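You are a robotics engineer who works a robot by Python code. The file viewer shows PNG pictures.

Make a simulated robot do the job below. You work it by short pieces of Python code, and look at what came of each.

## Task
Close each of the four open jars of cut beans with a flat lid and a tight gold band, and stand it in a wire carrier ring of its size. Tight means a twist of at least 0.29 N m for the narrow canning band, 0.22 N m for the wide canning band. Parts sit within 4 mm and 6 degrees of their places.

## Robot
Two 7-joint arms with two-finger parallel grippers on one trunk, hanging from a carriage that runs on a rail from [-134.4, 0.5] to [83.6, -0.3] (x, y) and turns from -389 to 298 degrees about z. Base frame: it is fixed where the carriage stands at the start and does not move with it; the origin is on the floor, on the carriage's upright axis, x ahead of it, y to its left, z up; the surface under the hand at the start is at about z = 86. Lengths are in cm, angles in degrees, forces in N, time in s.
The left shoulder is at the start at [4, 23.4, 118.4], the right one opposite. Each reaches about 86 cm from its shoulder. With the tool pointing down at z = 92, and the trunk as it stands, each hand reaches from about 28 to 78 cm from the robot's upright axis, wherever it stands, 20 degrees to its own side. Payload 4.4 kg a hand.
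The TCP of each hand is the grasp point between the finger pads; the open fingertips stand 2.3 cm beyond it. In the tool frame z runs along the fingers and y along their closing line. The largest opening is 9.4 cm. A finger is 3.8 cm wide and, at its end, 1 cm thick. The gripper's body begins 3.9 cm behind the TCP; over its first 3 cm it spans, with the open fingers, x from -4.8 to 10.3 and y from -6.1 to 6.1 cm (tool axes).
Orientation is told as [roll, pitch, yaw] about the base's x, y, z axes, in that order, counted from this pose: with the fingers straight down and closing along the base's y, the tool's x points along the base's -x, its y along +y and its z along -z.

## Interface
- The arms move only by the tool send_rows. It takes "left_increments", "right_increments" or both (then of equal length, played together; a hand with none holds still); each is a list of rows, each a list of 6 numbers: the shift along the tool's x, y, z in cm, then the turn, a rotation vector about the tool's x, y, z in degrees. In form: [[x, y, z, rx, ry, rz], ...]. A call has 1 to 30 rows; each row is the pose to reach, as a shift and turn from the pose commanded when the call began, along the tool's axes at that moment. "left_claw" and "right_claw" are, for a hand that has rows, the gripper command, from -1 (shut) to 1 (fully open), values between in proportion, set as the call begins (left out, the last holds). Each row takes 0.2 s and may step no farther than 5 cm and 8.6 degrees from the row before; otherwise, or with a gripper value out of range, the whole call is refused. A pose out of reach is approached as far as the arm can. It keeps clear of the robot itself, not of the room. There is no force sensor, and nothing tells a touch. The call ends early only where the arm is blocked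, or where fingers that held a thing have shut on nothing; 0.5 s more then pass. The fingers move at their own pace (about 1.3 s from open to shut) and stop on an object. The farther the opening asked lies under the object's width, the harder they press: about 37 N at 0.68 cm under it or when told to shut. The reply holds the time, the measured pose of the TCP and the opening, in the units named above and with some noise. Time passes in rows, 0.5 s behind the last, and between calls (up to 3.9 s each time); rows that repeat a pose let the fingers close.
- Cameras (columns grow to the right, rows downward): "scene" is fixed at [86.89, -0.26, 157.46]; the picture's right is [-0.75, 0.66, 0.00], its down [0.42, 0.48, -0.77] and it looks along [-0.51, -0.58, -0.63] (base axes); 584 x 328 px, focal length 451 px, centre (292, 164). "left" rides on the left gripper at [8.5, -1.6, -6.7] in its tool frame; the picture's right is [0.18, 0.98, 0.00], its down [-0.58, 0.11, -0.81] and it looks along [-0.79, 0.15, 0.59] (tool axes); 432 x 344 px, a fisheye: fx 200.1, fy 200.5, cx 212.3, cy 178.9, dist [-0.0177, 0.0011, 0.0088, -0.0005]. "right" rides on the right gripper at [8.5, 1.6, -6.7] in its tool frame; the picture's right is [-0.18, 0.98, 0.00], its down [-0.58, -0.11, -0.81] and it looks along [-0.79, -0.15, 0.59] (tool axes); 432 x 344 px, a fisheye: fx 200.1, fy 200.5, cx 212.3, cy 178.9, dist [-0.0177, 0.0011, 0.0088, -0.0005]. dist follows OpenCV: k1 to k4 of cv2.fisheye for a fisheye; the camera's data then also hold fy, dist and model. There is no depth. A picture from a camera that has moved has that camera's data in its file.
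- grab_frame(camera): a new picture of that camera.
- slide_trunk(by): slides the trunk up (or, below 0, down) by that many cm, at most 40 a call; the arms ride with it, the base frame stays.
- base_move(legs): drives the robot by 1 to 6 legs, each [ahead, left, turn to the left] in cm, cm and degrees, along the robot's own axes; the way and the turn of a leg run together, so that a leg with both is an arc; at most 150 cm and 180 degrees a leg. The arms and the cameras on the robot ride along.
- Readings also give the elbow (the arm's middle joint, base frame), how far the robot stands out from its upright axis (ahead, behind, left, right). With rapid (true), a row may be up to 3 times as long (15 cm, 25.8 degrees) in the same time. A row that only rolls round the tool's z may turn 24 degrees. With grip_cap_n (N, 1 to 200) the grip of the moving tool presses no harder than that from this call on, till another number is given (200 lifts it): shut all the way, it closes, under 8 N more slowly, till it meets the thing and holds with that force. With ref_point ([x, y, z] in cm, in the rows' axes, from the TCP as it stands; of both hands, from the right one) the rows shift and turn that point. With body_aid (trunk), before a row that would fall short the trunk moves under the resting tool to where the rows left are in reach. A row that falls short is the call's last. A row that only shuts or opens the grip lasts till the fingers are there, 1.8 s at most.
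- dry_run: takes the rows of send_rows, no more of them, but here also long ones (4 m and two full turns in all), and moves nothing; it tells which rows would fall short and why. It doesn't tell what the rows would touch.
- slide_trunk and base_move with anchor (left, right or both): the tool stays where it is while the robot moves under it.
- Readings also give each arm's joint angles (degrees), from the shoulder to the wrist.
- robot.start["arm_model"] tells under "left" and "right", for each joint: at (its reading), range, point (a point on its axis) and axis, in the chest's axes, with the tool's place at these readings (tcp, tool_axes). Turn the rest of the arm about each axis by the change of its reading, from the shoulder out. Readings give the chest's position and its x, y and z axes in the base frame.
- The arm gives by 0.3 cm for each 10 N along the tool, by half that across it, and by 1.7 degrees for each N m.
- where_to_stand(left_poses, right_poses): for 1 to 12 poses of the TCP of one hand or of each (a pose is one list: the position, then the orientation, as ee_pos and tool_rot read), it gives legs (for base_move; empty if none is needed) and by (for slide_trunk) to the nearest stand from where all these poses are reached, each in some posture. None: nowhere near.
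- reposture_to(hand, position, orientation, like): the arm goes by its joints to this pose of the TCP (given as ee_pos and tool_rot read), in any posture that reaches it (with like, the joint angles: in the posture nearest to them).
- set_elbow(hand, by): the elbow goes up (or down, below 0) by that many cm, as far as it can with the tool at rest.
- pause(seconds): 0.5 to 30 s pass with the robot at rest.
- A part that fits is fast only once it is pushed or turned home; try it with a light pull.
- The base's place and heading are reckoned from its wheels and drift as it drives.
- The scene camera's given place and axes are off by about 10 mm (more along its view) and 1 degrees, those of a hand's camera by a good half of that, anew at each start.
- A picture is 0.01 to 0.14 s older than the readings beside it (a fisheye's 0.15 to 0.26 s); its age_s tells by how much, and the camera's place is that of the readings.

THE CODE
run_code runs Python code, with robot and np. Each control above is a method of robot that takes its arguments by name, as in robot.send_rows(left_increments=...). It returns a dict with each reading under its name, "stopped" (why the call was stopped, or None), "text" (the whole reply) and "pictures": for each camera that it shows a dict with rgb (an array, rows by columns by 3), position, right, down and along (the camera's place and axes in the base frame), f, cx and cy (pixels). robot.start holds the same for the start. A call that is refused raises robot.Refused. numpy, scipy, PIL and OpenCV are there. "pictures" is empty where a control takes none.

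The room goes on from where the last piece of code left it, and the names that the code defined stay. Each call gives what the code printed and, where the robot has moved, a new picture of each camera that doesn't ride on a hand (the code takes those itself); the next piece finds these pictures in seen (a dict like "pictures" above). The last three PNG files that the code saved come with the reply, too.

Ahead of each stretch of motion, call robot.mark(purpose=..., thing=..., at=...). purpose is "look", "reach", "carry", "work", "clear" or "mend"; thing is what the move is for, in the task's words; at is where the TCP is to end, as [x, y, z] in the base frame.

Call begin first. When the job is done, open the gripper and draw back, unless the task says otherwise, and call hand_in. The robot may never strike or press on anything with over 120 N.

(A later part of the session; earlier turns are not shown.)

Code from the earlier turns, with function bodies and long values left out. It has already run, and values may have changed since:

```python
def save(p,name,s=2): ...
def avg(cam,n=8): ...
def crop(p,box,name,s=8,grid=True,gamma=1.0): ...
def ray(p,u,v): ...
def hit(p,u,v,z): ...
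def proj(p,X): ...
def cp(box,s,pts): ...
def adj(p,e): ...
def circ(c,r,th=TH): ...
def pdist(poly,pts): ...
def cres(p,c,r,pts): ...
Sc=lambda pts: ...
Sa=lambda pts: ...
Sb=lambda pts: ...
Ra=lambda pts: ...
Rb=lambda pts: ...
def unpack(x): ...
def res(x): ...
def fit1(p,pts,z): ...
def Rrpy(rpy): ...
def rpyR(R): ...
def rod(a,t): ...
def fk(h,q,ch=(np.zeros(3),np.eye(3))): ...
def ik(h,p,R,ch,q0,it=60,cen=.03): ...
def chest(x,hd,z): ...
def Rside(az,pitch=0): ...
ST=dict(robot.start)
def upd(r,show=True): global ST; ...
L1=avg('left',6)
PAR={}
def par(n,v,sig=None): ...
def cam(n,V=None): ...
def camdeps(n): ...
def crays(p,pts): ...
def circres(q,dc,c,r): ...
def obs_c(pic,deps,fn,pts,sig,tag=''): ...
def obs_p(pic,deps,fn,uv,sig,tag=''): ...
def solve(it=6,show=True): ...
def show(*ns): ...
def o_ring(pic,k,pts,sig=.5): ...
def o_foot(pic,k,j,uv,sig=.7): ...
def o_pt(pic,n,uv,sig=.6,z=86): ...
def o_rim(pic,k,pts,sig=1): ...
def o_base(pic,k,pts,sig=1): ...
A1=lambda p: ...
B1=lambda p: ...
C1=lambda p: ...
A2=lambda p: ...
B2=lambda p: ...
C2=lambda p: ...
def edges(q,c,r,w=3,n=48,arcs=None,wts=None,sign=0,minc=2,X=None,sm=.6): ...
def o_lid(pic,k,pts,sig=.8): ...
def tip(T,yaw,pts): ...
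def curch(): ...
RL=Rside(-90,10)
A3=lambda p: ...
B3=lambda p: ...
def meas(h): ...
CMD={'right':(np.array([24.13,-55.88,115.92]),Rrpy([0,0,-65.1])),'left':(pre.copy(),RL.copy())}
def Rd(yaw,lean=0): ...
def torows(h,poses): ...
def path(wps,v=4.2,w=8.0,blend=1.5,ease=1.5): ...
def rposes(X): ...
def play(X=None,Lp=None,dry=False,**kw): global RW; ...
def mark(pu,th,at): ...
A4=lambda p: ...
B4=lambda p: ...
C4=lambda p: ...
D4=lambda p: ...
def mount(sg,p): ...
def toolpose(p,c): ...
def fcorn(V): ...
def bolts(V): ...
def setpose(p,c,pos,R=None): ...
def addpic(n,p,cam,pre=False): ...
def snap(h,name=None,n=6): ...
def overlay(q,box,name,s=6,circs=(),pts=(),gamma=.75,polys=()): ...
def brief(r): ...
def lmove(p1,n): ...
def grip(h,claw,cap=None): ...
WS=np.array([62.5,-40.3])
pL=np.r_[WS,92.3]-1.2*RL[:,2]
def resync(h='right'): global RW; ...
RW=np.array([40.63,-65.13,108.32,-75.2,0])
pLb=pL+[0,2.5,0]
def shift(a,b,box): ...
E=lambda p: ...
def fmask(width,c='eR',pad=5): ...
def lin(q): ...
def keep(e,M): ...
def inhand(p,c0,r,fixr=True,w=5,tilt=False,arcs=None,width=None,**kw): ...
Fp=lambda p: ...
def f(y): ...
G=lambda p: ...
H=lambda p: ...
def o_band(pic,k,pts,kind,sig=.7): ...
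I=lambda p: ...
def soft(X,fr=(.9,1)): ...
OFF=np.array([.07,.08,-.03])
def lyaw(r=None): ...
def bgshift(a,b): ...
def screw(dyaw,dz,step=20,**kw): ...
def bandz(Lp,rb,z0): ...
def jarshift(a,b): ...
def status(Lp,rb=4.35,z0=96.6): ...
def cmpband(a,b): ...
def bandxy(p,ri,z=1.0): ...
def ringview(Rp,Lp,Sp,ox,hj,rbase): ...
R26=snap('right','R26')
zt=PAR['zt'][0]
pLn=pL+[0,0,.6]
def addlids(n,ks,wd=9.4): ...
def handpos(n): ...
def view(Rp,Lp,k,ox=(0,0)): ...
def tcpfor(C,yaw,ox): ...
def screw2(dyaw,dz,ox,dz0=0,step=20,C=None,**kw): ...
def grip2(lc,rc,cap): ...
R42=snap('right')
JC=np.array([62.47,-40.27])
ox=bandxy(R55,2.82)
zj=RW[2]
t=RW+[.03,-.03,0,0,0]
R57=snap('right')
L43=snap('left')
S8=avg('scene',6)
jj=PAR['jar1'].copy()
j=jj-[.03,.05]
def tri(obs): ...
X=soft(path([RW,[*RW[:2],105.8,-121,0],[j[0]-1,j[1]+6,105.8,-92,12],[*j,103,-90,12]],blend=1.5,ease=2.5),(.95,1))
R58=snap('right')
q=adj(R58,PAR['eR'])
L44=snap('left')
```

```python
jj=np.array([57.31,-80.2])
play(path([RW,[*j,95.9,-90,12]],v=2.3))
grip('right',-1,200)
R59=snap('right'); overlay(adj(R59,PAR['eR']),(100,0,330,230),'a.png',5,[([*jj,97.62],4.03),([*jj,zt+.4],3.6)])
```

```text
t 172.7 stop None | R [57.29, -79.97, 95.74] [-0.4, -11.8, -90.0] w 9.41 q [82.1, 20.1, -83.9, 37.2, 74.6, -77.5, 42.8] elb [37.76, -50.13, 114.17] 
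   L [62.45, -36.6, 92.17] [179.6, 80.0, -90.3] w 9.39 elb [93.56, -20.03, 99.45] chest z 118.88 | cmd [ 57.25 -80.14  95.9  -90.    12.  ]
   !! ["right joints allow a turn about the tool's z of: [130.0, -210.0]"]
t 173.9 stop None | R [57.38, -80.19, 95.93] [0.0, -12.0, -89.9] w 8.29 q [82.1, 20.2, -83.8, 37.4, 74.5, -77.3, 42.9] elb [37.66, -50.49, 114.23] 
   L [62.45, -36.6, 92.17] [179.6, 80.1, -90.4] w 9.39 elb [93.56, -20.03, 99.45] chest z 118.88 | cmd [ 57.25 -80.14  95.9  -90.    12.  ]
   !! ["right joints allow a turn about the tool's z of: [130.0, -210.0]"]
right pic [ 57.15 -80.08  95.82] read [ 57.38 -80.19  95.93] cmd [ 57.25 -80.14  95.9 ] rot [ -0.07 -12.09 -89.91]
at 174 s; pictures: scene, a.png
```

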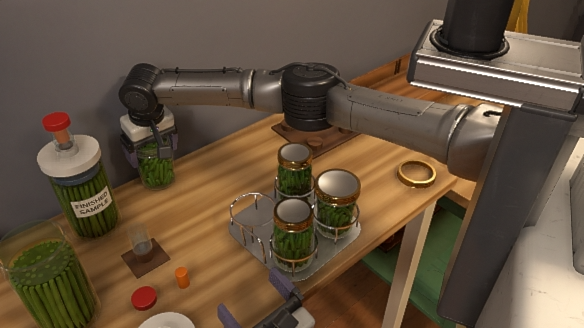

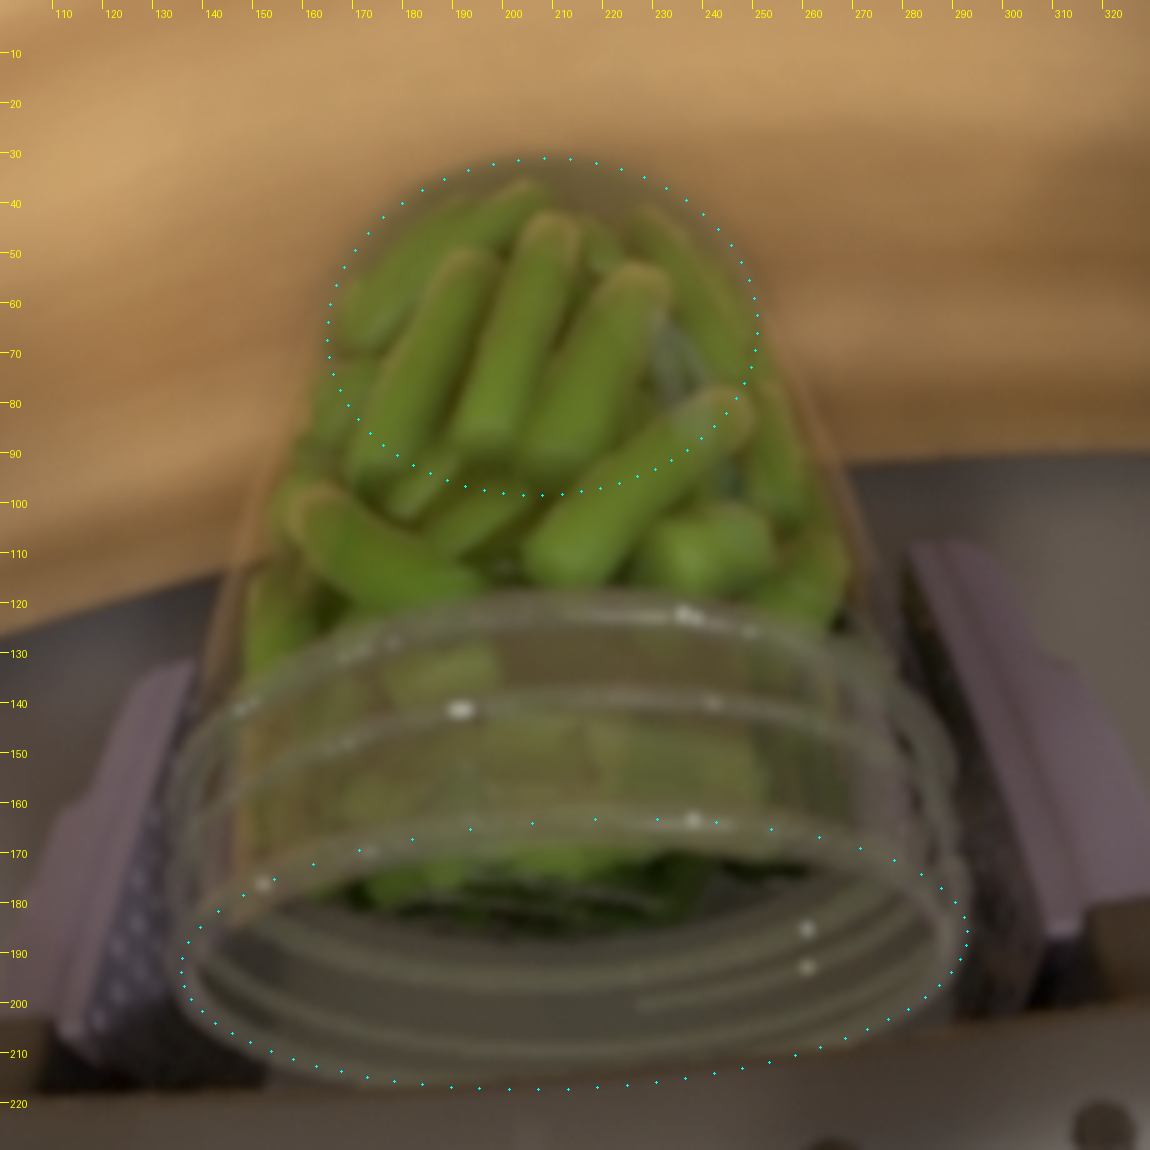

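```python
print(RW, CMD)
print({k:v for k,v in ST.items() if k not in ('pictures','text')})
print(pL,pLn,pLb,WS,OFF,JC)
S=avg('scene',3); crop(S,(0,0,584,328),'a.png',2)
```

```text
[ 57.25397198 -80.13898219  95.9        -90.          12.        ] {'right': (array([ 57.25397198, -80.13898219,  95.9       ]), array([[-0.        ,  1.        ,  0.        ],
       [ 0.9781476 ,  0.        , -0.20791169],
       [-0.20791169,  0.        , -0.9781476 ]])), 'left': (array([ 62.5       , -36.6182307 ,  92.09162219]), array([[-0.        , -1.        ,  0.        ],
       [ 0.17364818, -0.        , -0.98480775],
       [ 0.98480775,  0.        ,  0.17364818]]))}
{'stopped': None, 't': 173.9, 'left_ee_pos': [62.45, -36.6, 92.17], 'left_tool_rot': [179.6, 80.1, -90.4], 'left_gripper_width': 9.39, 'left_joint angles': [61.3, 13.6, -120.2, 118.1, -52.3, -95.9, -75.8], 'left_elbow': [93.56, -20.03, 99.45], 'right_ee_pos': [57.38, -80.19, 95.93], 'right_tool_rot': [0.0, -12.0, -89.9], 'right_gripper_width': 8.29, 'right_joint angles': [82.1, 20.2, -83.8, 37.4, 74.5, -77.3, 42.9], 'right_elbow': [37.66, -50.49, 114.23], "right joints allow a turn about the tool's z of": [130.0, -210.0], 'trunk travel left (down, up)': [-40.6, 36.4], 'robot x, y, heading': [51.6, -0.41, -65.1], 'stands out': [79.1, 9.4, 37.1, 40.1], 'chest position': [51.59, -0.19, 118.88], 'chest axes': [[0.4188, -0.9081, 0.0], [0.9081, 0.4188, 0.0], [0.0, 0.0, 1.0]]}
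[ 62.5        -39.1182307   92.09162219] [ 62.5        -39.1182307   92.69162219] [ 62.5        -36.6182307   92.09162219] [ 62.5 -40.3] [ 0.07  0.08 -0.03] [ 62.47 -40.27]
at 174 s; pictures: a.png
```

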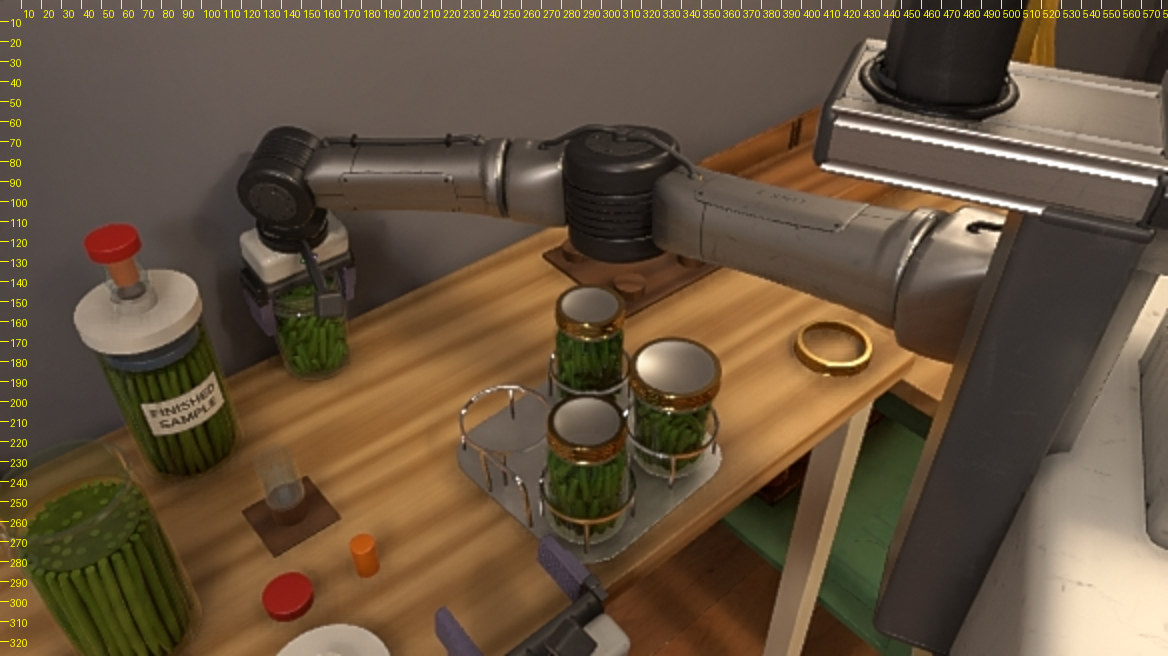

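```python
W0=WS-OFF[:2]
X=soft(path([RW,[j[0],j[1]+.3,98.5,-90,12],[j[0]+1.5,j[1]+7,105,-85,12],[62,-52,105.8,-25,12],[*W0,105.3,-10,12],[*W0,100,-10,12]],v=3.2,w=7.5,blend=1.5),(1,))
X=np.r_[X[:-1],[[*W0,z,-10,12] for z in (99.4,98,96.9,96.25,95.95,95.85)]]
print(X.round(1)); play(X[:30],dry=True)
```

```text
[[ 57.3 -79.9  96.9 -89.9  12. ]
 [ 57.6 -78.5  99.7 -89.   12. ]
 [ 58.  -76.3 101.9 -87.4  12. ]
 [ 58.5 -74.  104.  -85.4  12. ]
 [ 59.  -71.2 105.  -79.5  12. ]
 [ 59.5 -68.6 105.2 -72.1  12. ]
 [ 59.9 -66.  105.3 -64.7  12. ]
 [ 60.3 -63.4 105.4 -57.3  12. ]
 [ 60.7 -60.8 105.5 -49.9  12. ]
 [ 61.1 -58.1 105.6 -42.4  12. ]
 [ 61.5 -55.5 105.7 -35.   12. ]
 [ 61.9 -52.8 105.8 -27.6  12. ]
 [ 62.1 -49.7 105.7 -22.   12. ]
 [ 62.2 -46.5 105.6 -17.9  12. ]
 [ 62.3 -43.3 105.4 -13.8  12. ]
 [ 62.4 -40.6 104.2 -10.3  12. ]
 [ 62.4 -40.4 101.1 -10.   12. ]
 [ 62.4 -40.4  99.4 -10.   12. ]
 [ 62.4 -40.4  98.  -10.   12. ]
 [ 62.4 -40.4  96.9 -10.   12. ]
 [ 62.4 -40.4  96.2 -10.   12. ]
 [ 62.4 -40.4  96.  -10.   12. ]
 [ 62.4 -40.4  95.8 -10.   12. ]]
every row is in reach
at 174 s; pictures: scene
```

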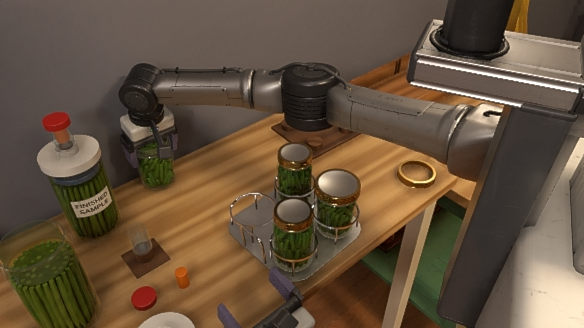

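```python
X=np.r_[[[j[0],j[1]+.05,96.3,-90,12],[j[0]+.05,j[1]+.3,97.5,-90,12]],X[1:15],[[*(W0+[0,-.7]),104.9,-11,12],[*W0,103,-10,12]],X[16:]]
mark('carry','the open wide jar of cut beans',X[-1])
play(X)
R=snap('right'); L=snap('left')
overlay(adj(L,PAR['eL']),(60,0,432,300),'b.png',3,[([*WS,97.62],4.05),([*WS,86.2],3.7)])
crop(R,(0,0,432,344),'a.png',2)
```

```text
t 179.1 stop None | R [62.48, -40.19, 95.83] [-0.2, -12.0, -10.0] w 8.29 q [78.8, 34.8, -89.7, 124.7, 71.9, -80.4, 35.3] elb [28.29, -50.75, 112.21] 
   L [62.45, -36.55, 92.16] [179.6, 80.1, -90.4] w 9.39 elb [93.52, -20.06, 99.4] chest z 118.55 | cmd [ 62.43 -40.38  95.85 -10.    12.  ]
   !! ["right joints allow a turn about the tool's z of: [150.0, -210.0]"]
right pic [ 62.39 -40.25  95.85] read [ 62.48 -40.19  95.83] cmd [ 62.43 -40.38  95.85] rot [ -0.07 -12.1  -10.04]
left pic [ 62.36 -36.43  92.13] read [ 62.45 -36.55  92.16] cmd [ 62.5  -36.62  92.09] rot [179.65  80.02 -90.27]
at 179 s; pictures: scene, b.png, a.png
```

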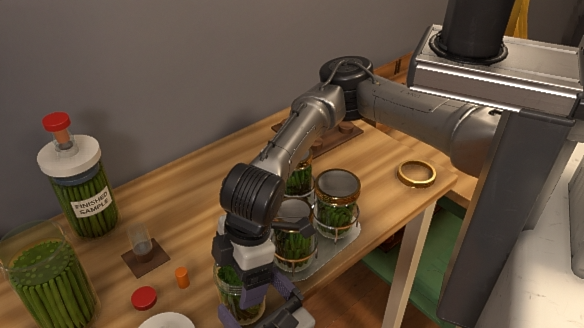

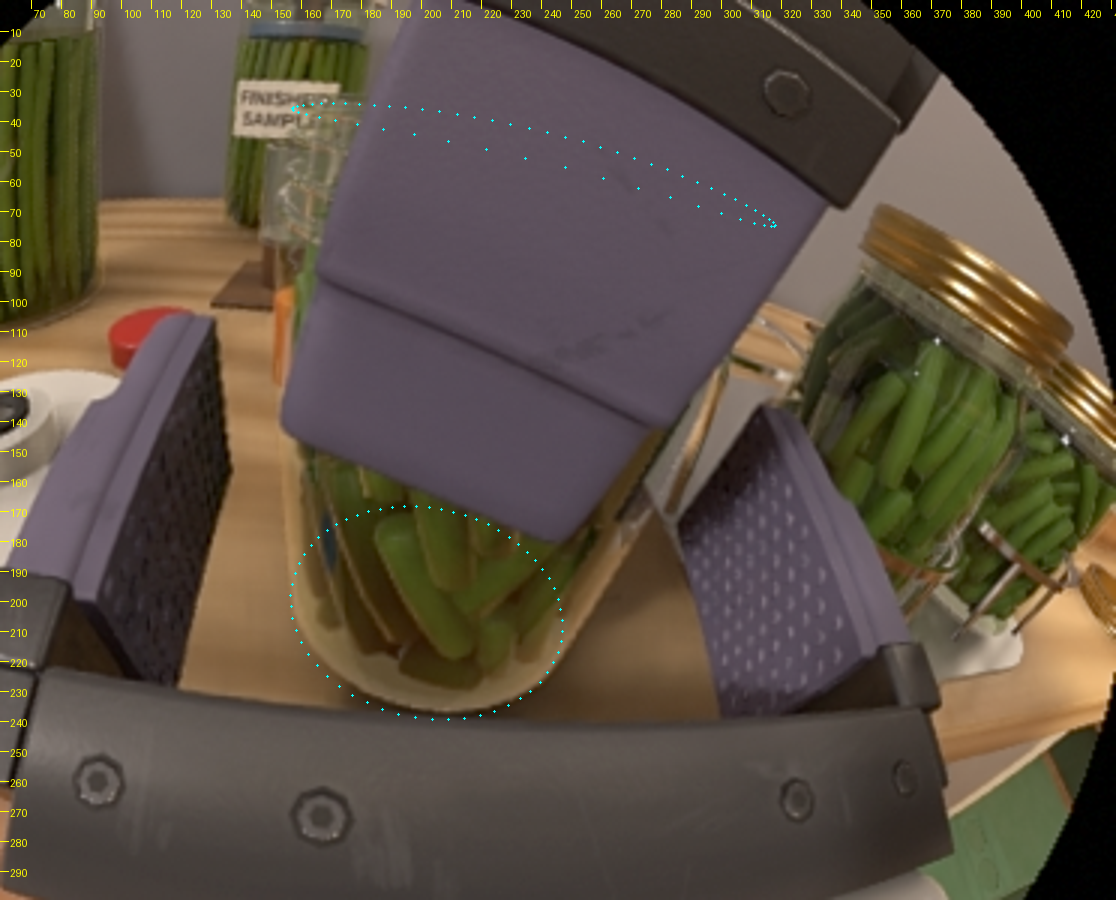

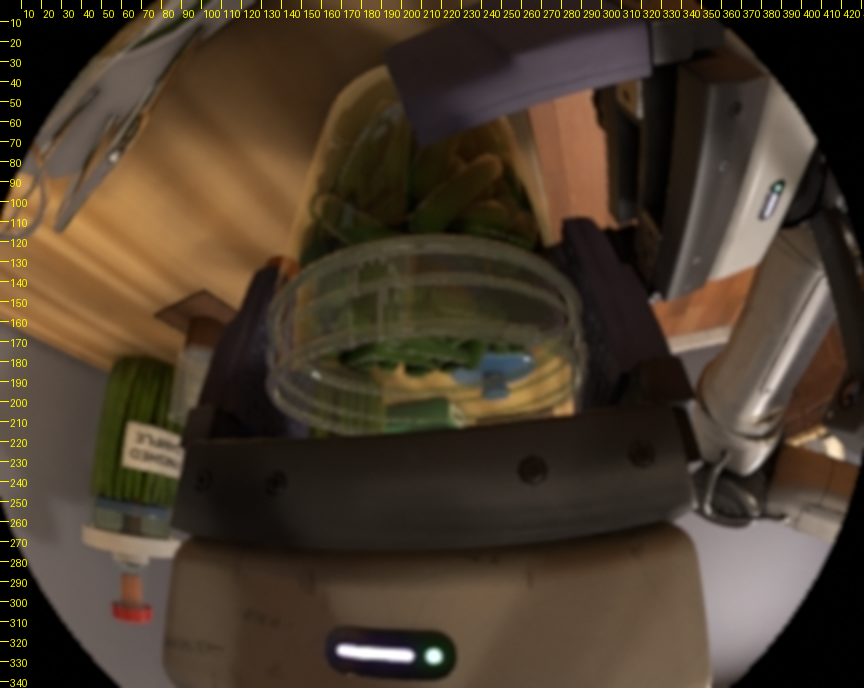

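```python
l=PAR['lidW2']-OFF[:2]
X=soft(path([RW,[*W0,101.2,-10,12],[*(W0+[-.5,-1]),105.8,-14,8],[40,-56,106,-55,0],[*(l+[4,3]),103,-88,0],[*l,98,-90,0],[*l,93.5,-90,0]],v=4.2),(.95,1))
print(X.round(1)); n=len(X)
play(X,dry=True)
mark('clear','the open wide jar of cut beans',[*W0,101.2])
grip('right',1)
mark('reach','the flat wide lid',X[-1])
play(X,[(pLb,RL)]*3+lmove(pL,6)+[(pL,RL)]*(n-9))
R=snap('right','R60'); L=snap('left')
overlay(cam('R60'),(110,20,320,200),'a.png',5,[([*PAR['lidW2'],PAR['zl'][0]],4.13)])
overlay(adj(L,PAR['eL']),(90,0,410,180),'b.png',4,[([*JC,97.62],4.05)])
```

```text
[[ 62.4 -40.4  97.2 -10.   12. ]
 [ 62.4 -40.5 101.4 -10.6  11.4]
 [ 61.5 -41.6 105.2 -14.4   8.4]
 [ 58.2 -43.8 105.8 -20.9   6.7]
 [ 54.8 -46.1 105.9 -27.4   5.4]
 [ 51.3 -48.4 105.9 -33.8   4.1]
 [ 47.9 -50.7 105.9 -40.2   2.9]
 [ 44.5 -53.  106.  -46.7   1.6]
 [ 41.  -55.3 106.  -53.    0.4]
 [ 37.6 -57.6 105.7 -58.2   0. ]
 [ 34.1 -59.8 105.3 -62.6   0. ]
 [ 30.6 -62.  104.9 -67.1   0. ]
 [ 27.1 -64.2 104.5 -71.6   0. ]
 [ 23.7 -66.4 104.1 -76.1   0. ]
 [ 20.2 -68.6 103.7 -80.6   0. ]
 [ 16.7 -70.8 103.2 -85.1   0. ]
 [ 13.6 -72.9 101.8 -88.4   0. ]
 [ 11.3 -74.6  98.8 -89.6   0. ]
 [ 10.5 -75.2  94.9 -90.    0. ]
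 [ 10.5 -75.2  93.6 -90.    0. ]
 [ 10.5 -75.2  93.5 -90.    0. ]]
every row is in reach
t 179.9 stop None | R [62.48, -40.22, 95.84] [-0.2, -12.1, -10.1] w 9.39 q [78.7, 34.8, -89.7, 124.7, 71.9, -80.4, 35.3] elb [28.29, -50.75, 112.21] 
   L [62.45, -36.6, 92.15] [179.6, 80.0, -90.3] w 9.39 elb [93.52, -20.06, 99.4] chest z 118.56 | cmd [ 62.43 -40.38  95.85 -10.    12.  ]
   !! ["right joints allow a turn about the tool's z of: [150.0, -210.0]"]
t 184.4 stop None | R [10.53, -75.22, 93.47] [0.1, 0.1, -90.2] w 9.39 q [77.3, 67.2, -87.2, 51.1, 91.9, -80.1, 8.5] elb [8.85, -43.14, 114.91] 
   L [62.5, -39.06, 92.09] [179.6, 80.0, -90.3] w 9.39 elb [93.21, -20.82, 100.17] chest z 118.89 | cmd [ 10.49 -75.23  93.5  -90.     0.  ]
   !! ["right joints allow a turn about the tool's z of: [160.0, -180.0]"]
right pic [ 10.32 -75.15  93.47] read [ 10.53 -75.22  93.47] cmd [ 10.49 -75.23  93.5 ] rot [  0.08   0.06 -89.99]
left pic [ 62.34 -39.21  91.94] read [ 62.5  -39.06  92.09] cmd [ 62.5  -39.12  92.09] rot [179.64  80.01 -90.34]
at 184 s; pictures: scene, a.png, b.png
```

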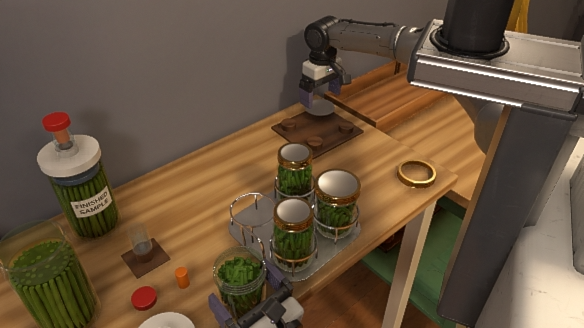

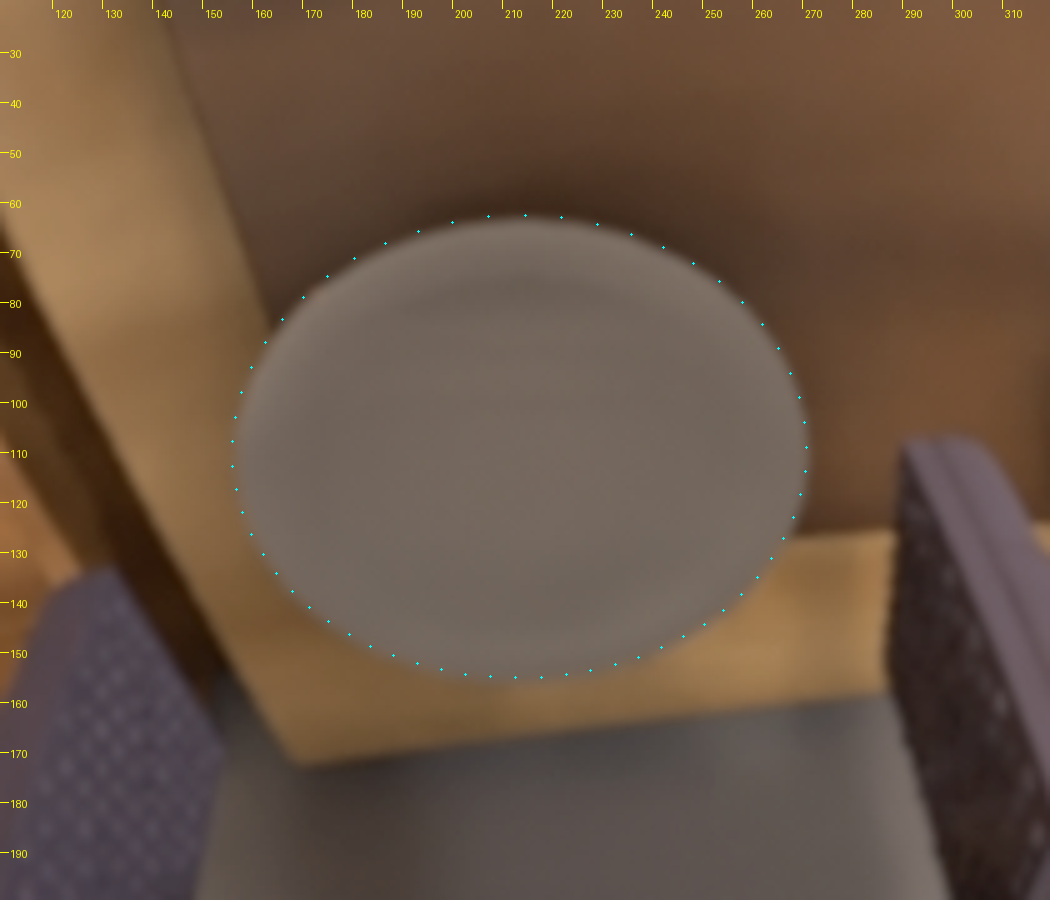

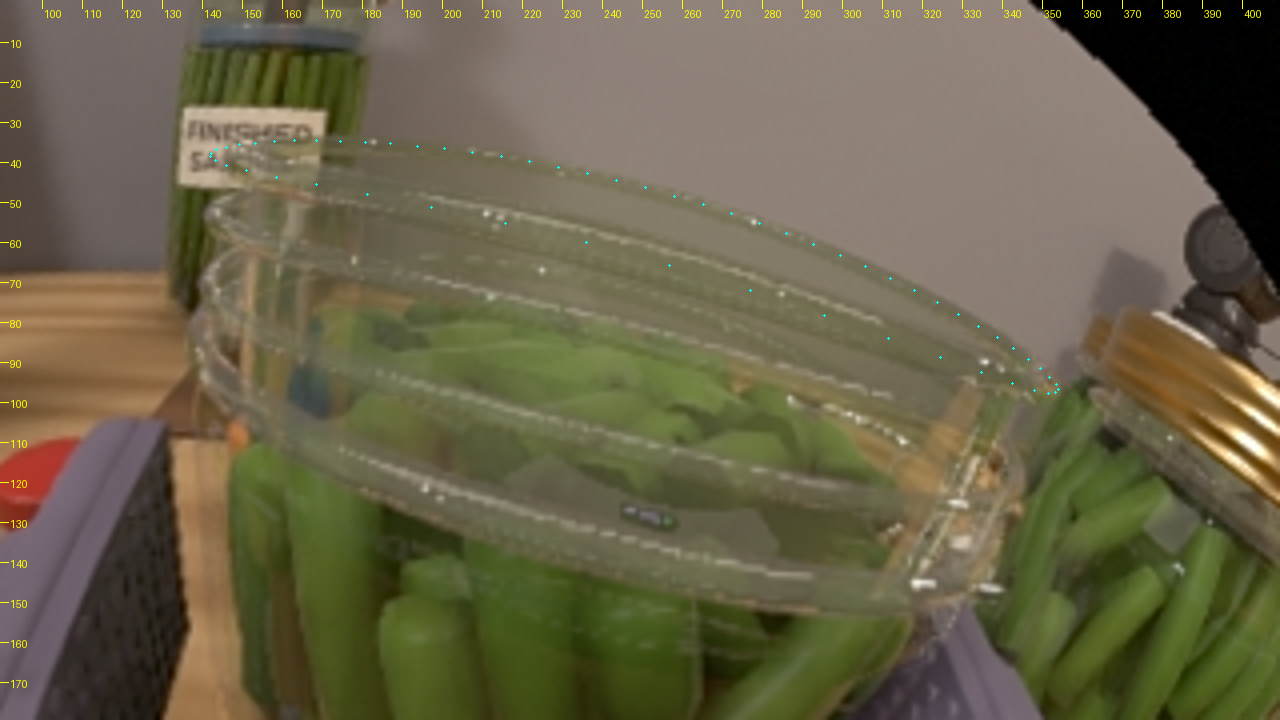

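```python
addlids('R60',['W2']); solve(3)
d=PAR['lidW2']-handpos('R60')[:2]; print(PAR['lidW2'],handpos('R60'),d)
```

```text
rms 0.8 step 0.014
  bad R10 lidW2 [ 0.3  0.5  0.4  0.5  0.4  0.6  0.4  0.3  0.1 -0.1 -0.2 -0.3 -0.3  1.1]
[ 10.56802674 -75.18994431] [ 10.45558118 -75.1591321   93.47494903] [ 0.11244556 -0.03081221]
at 184 s; pictures: none, as the robot has not moved
```

```python
l=RW[:2]+d*[.8,1]
X=np.array([[*l,z,-90,0] for z in (92.5,91.2,90.5,90.3)])
mark('reach','the flat wide lid',X[-1])
play(X,[(pL,RL)]*len(X),left_claw=-1.0)
grip('right',-1,15)
R=snap('right'); L=snap('left')
x,q,e,P=inhand(R,[0,0,1.5],4.12)
overlay(q,(110,40,320,210),'a.png',5,pts=[e],polys=[P])
overlay(adj(L,PAR['eL']),(90,0,410,180),'b.png',4,[([*JC,97.62],4.05)])
```

```text
t 185.7 stop None | R [10.67, -75.16, 90.33] [0.1, 0.1, -90.1] w 9.39 q [73.5, 65.6, -86.8, 48.8, 92.8, -76.7, 7.5] elb [9.47, -43.63, 113.7] 
   L [62.47, -39.06, 92.09] [-179.8, 79.9, -89.9] w 8.18 elb [93.21, -20.82, 100.17] chest z 118.89 | cmd [ 10.58 -75.26  90.3  -90.     0.  ]
   !! ["right joints allow a turn about the tool's z of: [160.0, -180.0]"]
t 187.1 stop None | R [10.66, -75.17, 90.34] [0.1, 0.0, -90.2] w 8.14 q [73.5, 65.6, -86.8, 48.8, 92.8, -76.7, 7.5] elb [9.47, -43.63, 113.7] 
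   L [62.47, -39.06, 92.09] [-179.8, 79.9, -89.9] w 8.18 elb [93.21, -20.82, 100.17] chest z 118.89 | cmd [ 10.58 -75.26  90.3  -90.     0.  ]
   !! ["right joints allow a turn about the tool's z of: [160.0, -180.0]"]
right pic [ 10.42 -75.15  90.2 ] read [ 10.66 -75.17  90.34] cmd [ 10.58 -75.26  90.3 ] rot [  0.16   0.09 -89.97]
left pic [ 62.32 -39.2   91.94] read [ 62.47 -39.06  92.09] cmd [ 62.5  -39.12  92.09] rot [-179.76   80.    -89.76]
in hand [ 0.067  0.01   1.547  4.12  -0.   ] n 44 med res 0.06
at 187 s; pictures: scene, a.png, b.png
```

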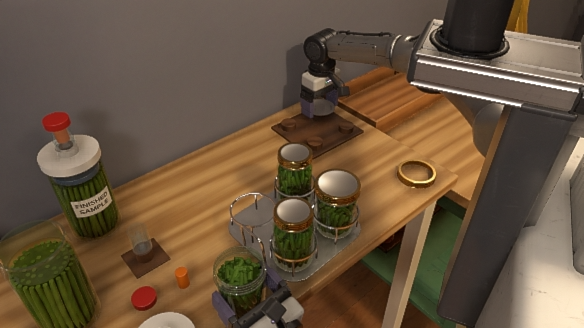

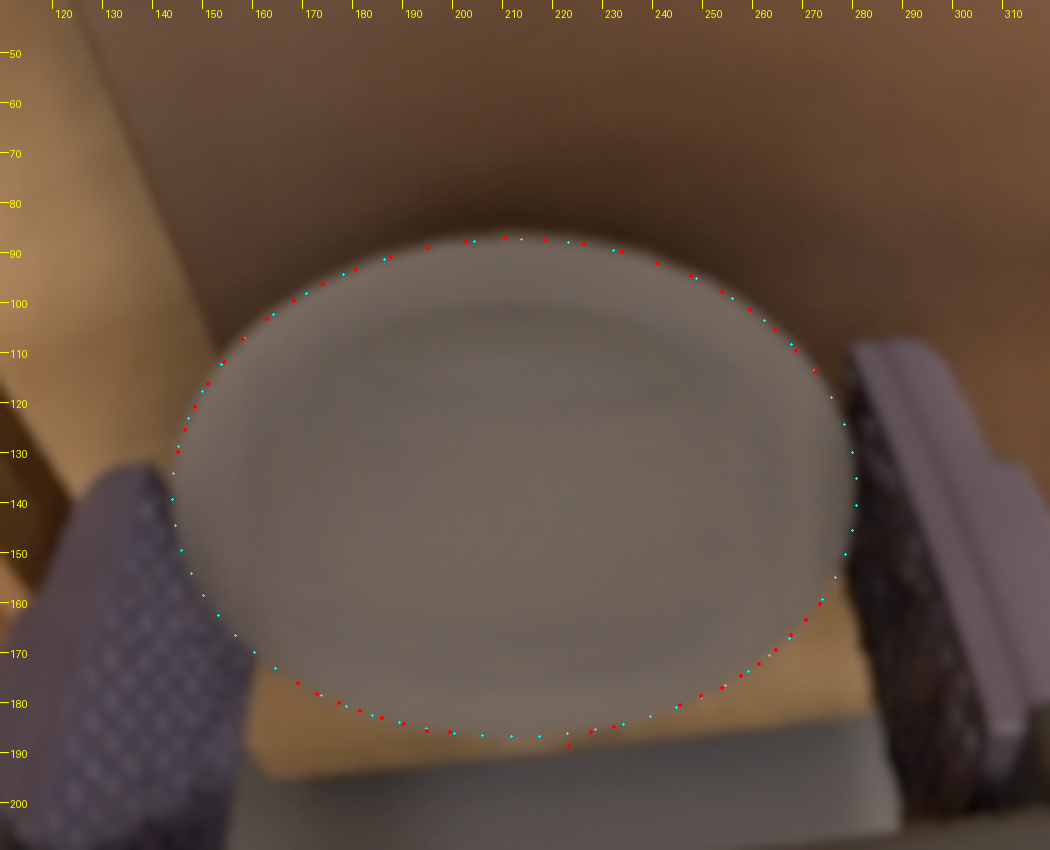

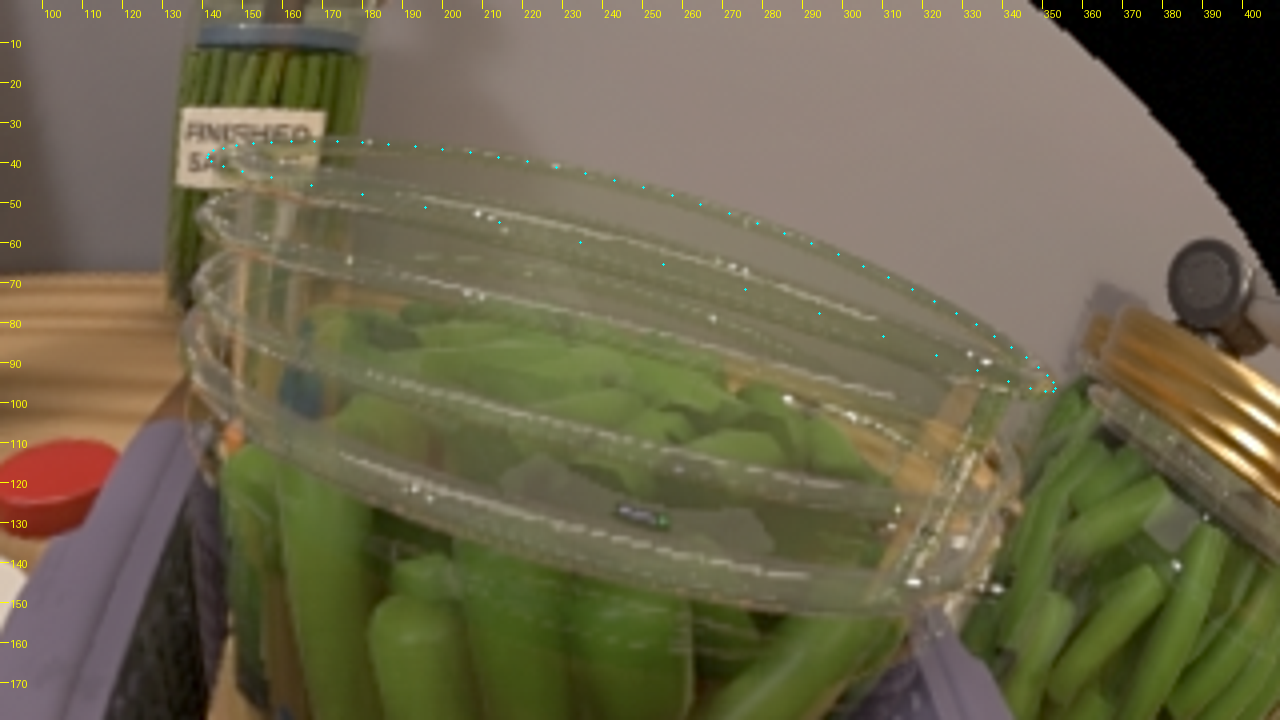

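```python
oxl=x.copy()
c=np.array([62.38,-40.36-oxl[0]])
X=soft(path([RW,[*l,93.5,-90,0],[*(l+[9,6]),103,-90,0],[30,-62,105.8,-90,0],[*(c+[-1,-.7]),105.5,-90,0],[*c,103,-90,0],[*c,100.4,-90,0]],v=4.2),(.95,1))
print(X.round(1))
mark('carry','the flat wide lid',[*c,99.25])
play(X,right_claw=-1.0,grip_cap_n=10)
R=snap('right'); L=snap('left')
x,q,e,P=inhand(R,oxl[:3],4.12)
T=R['T']; lc=T[0]+T[1]@x[:3]; print('lid centre',lc)
overlay(adj(R,PAR['eR']),(110,40,320,210),'a.png',5,[([*JC,97.62],4.05)])
overlay(adj(L,PAR['eL']),(90,0,410,180),'b.png',4,[([*JC,97.62],4.05),(lc,4.12)])
```

```text
[[ 10.6 -75.2  91.7 -90.    0. ]
 [ 12.2 -74.2  95.2 -90.    0. ]
 [ 14.8 -72.5  97.9 -90.    0. ]
 [ 17.3 -70.8 100.6 -90.    0. ]
 [ 20.1 -68.9 103.  -90.    0. ]
 [ 23.4 -66.6 104.  -90.    0. ]
 [ 26.7 -64.3 104.9 -90.    0. ]
 [ 30.  -62.  105.7 -90.    0. ]
 [ 33.4 -59.7 105.8 -90.    0. ]
 [ 36.8 -57.5 105.7 -90.    0. ]
 [ 40.2 -55.2 105.7 -90.    0. ]
 [ 43.7 -52.9 105.7 -90.    0. ]
 [ 47.1 -50.6 105.6 -90.    0. ]
 [ 50.5 -48.4 105.6 -90.    0. ]
 [ 53.9 -46.1 105.6 -90.    0. ]
 [ 57.4 -43.8 105.5 -90.    0. ]
 [ 60.7 -41.5 105.2 -90.    0. ]
 [ 62.3 -40.5 101.8 -90.    0. ]
 [ 62.4 -40.4 100.5 -90.    0. ]
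 [ 62.4 -40.4 100.4 -90.    0. ]]
t 191.3 stop None | R [62.5, -40.55, 100.29] [0.1, 0.1, -90.2] w 8.14 q [84.9, 30.2, -88.4, 119.9, 85.7, -91.3, 114.4] elb [31.51, -51.24, 116.18] 
   L [62.47, -39.07, 92.09] [-179.8, 79.9, -89.9] w 8.18 elb [93.15, -20.66, 100.55] chest z 119.02 | cmd [ 62.38 -40.43 100.4  -90.     0.  ]
   !! ["right joints allow a turn about the tool's z of: [60.0, -280.0]"]
right pic [ 62.37 -40.55 100.33] read [ 62.5  -40.55 100.29] cmd [ 62.38 -40.43 100.4 ] rot [  0.09   0.05 -90.05]
left pic [ 62.32 -39.21  91.94] read [ 62.47 -39.07  92.09] cmd [ 62.5  -39.12  92.09] rot [-179.84   79.91  -89.82]
in hand [ 0.083  0.023  1.536  4.12  -0.   ] n 44 med res 0.22
lid centre [ 62.45189929 -40.42313015  98.80264618]
at 191 s; pictures: scene, a.png, b.png
```

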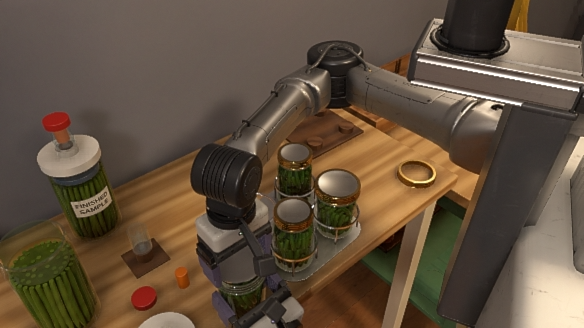

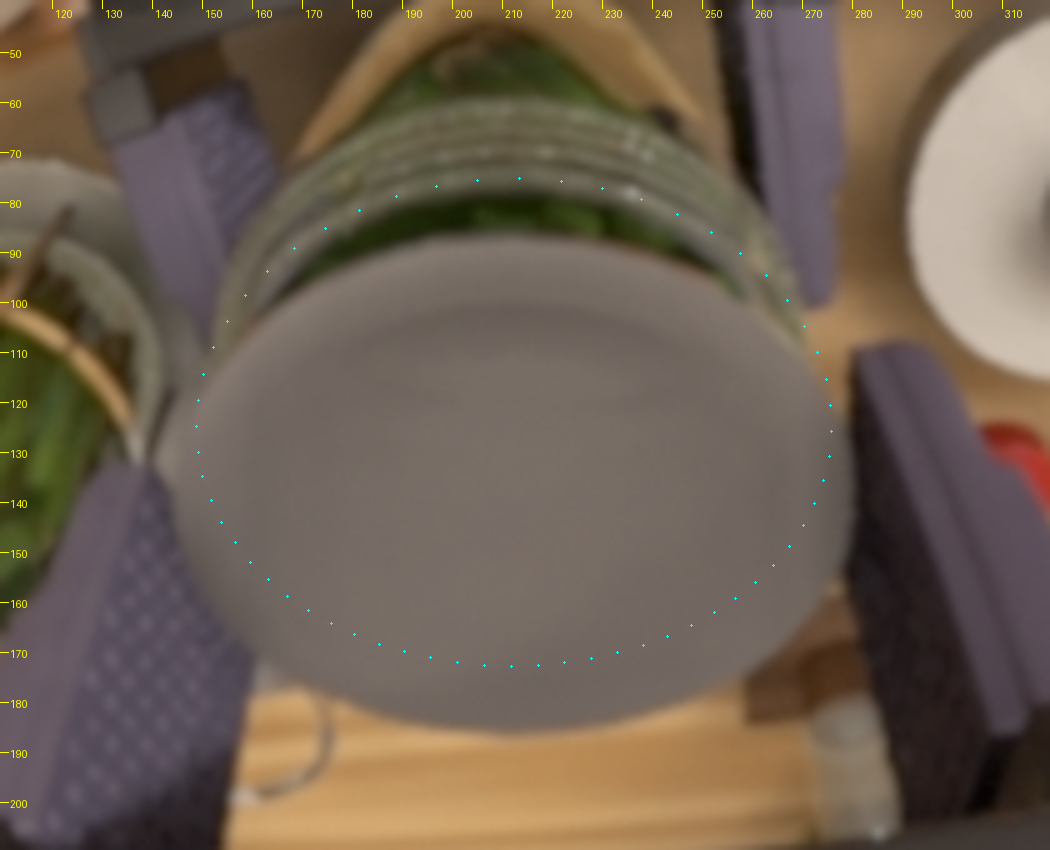

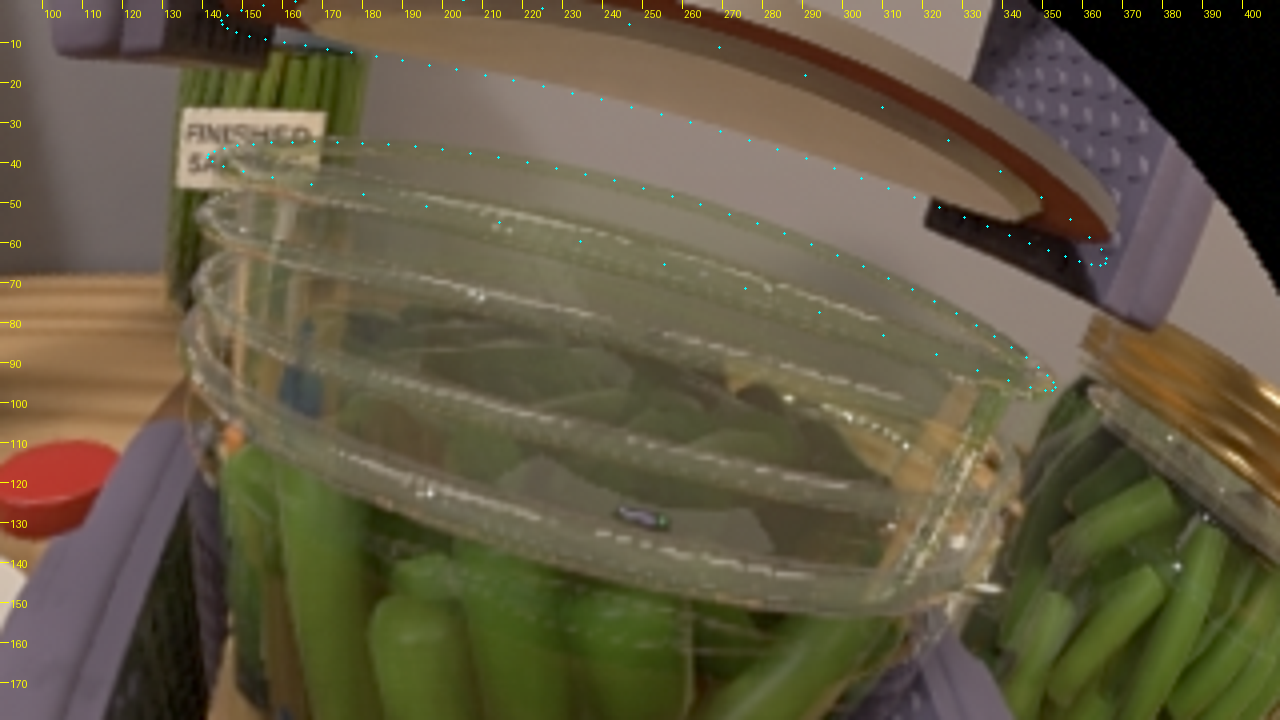

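```python
qR=adj(R,PAR['eR']); qL=adj(L,PAR['eL'])
overlay(qR,(140,50,290,130),'a.png',8,[([*JC,97.62],4.05),([*JC,97.62],3.75)])
overlay(qL,(110,0,200,70),'b.png',12,[([*JC,97.62],4.05),(lc+[0,0,.12],4.12)])
overlay(qL,(300,20,400,120),'c.png',10,[([*JC,97.62],4.05),(lc+[0,0,.12],4.12)])
```

```text
at 191 s; pictures: a.png, b.png, c.png
```

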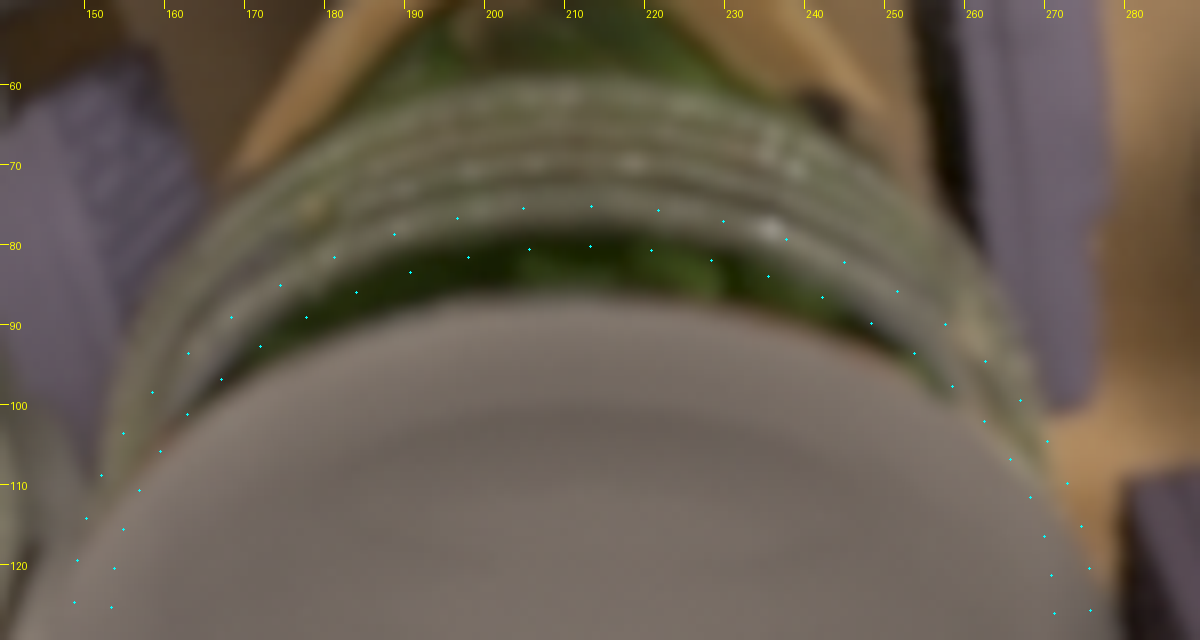

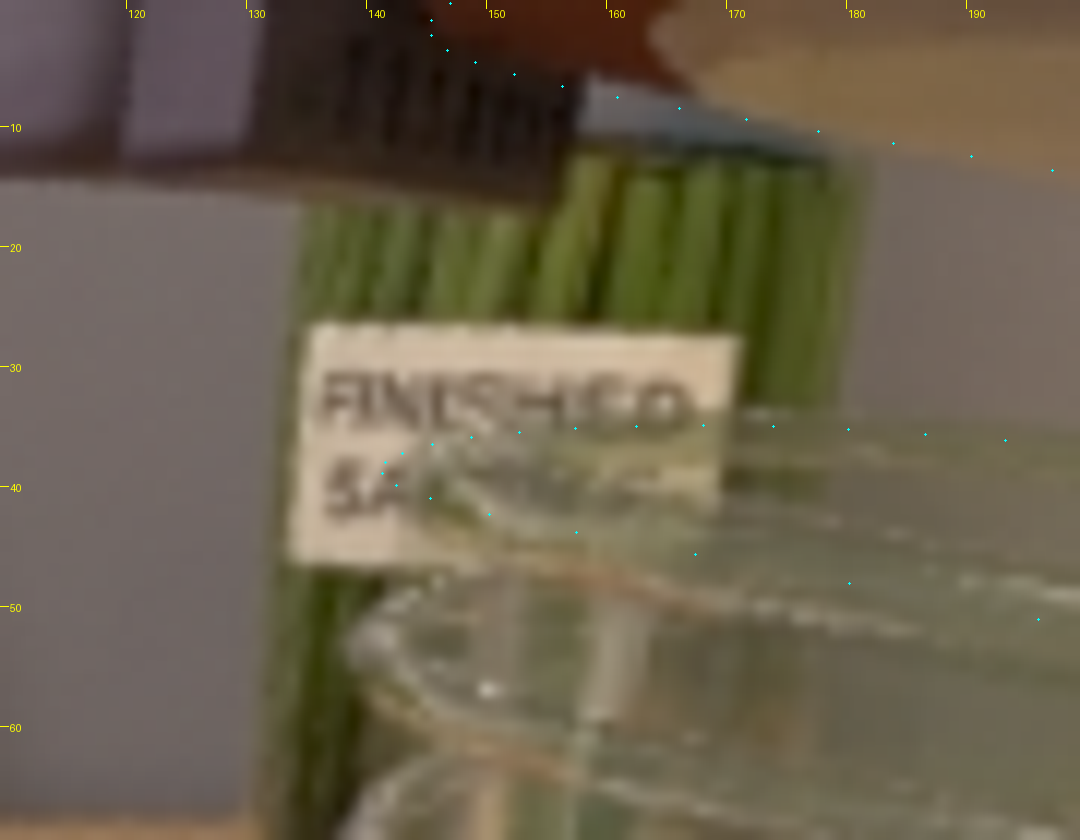

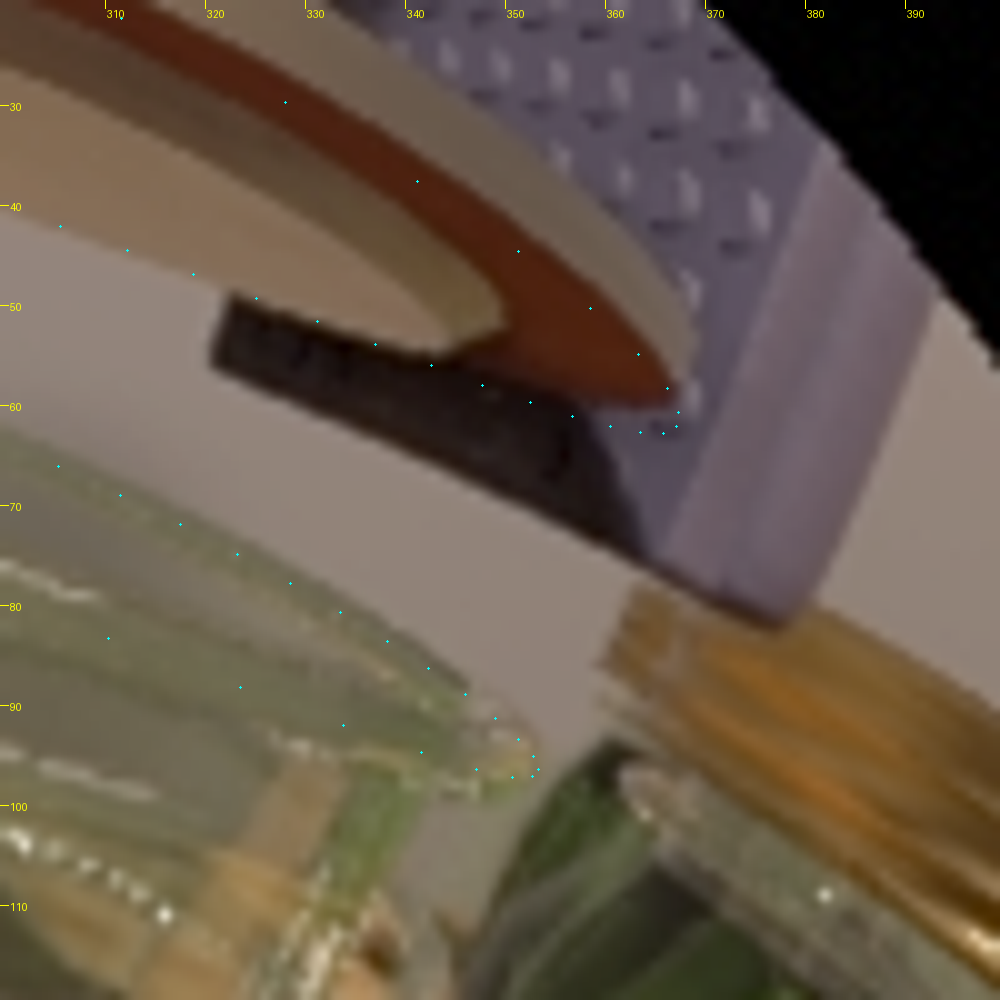

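```python
c=RW[:2]+[0.0,.16]
X=np.array([[*c,z,-90,0] for z in (100.15,99.75,99.45,99.3,99.25)])
play(X)
R=snap('right'); L=snap('left')
x,q,e,P=inhand(R,oxl[:3],4.12)
T=R['T']; lc=T[0]+T[1]@x[:3]; print('lid centre',lc)
overlay(adj(R,PAR['eR']),(110,40,320,210),'a.png',5,[([*JC,97.62],4.05)])
overlay(adj(L,PAR['eL']),(90,0,410,180),'b.png',4,[([*JC,97.62],4.05)])
```

```text
t 192.4 stop None | R [62.48, -40.29, 99.4] [0.1, 0.0, -90.2] w 8.14 q [84.0, 30.1, -89.0, 120.1, 84.5, -90.8, 114.8] elb [31.68, -51.05, 115.46] 
   L [62.47, -39.06, 92.09] [-179.9, 79.8, -89.8] w 8.18 elb [93.15, -20.66, 100.55] chest z 119.04 | cmd [ 62.38 -40.27  99.25 -90.     0.  ]
   !! ["right joints allow a turn about the tool's z of: [60.0, -280.0]"]
right pic [ 62.43 -40.21  99.49] read [ 62.48 -40.29  99.4 ] cmd [ 62.38 -40.27  99.25] rot [  0.13   0.09 -89.96]
left pic [ 62.32 -39.21  91.95] read [ 62.47 -39.06  92.09] cmd [ 62.5  -39.12  92.09] rot [-179.8    79.95  -89.77]
in hand [ 0.052  0.     1.545  4.12  -0.   ] n 45 med res 0.12
lid centre [ 62.43649656 -40.20767853  97.82632218]
at 192 s; pictures: scene, a.png, b.png
```

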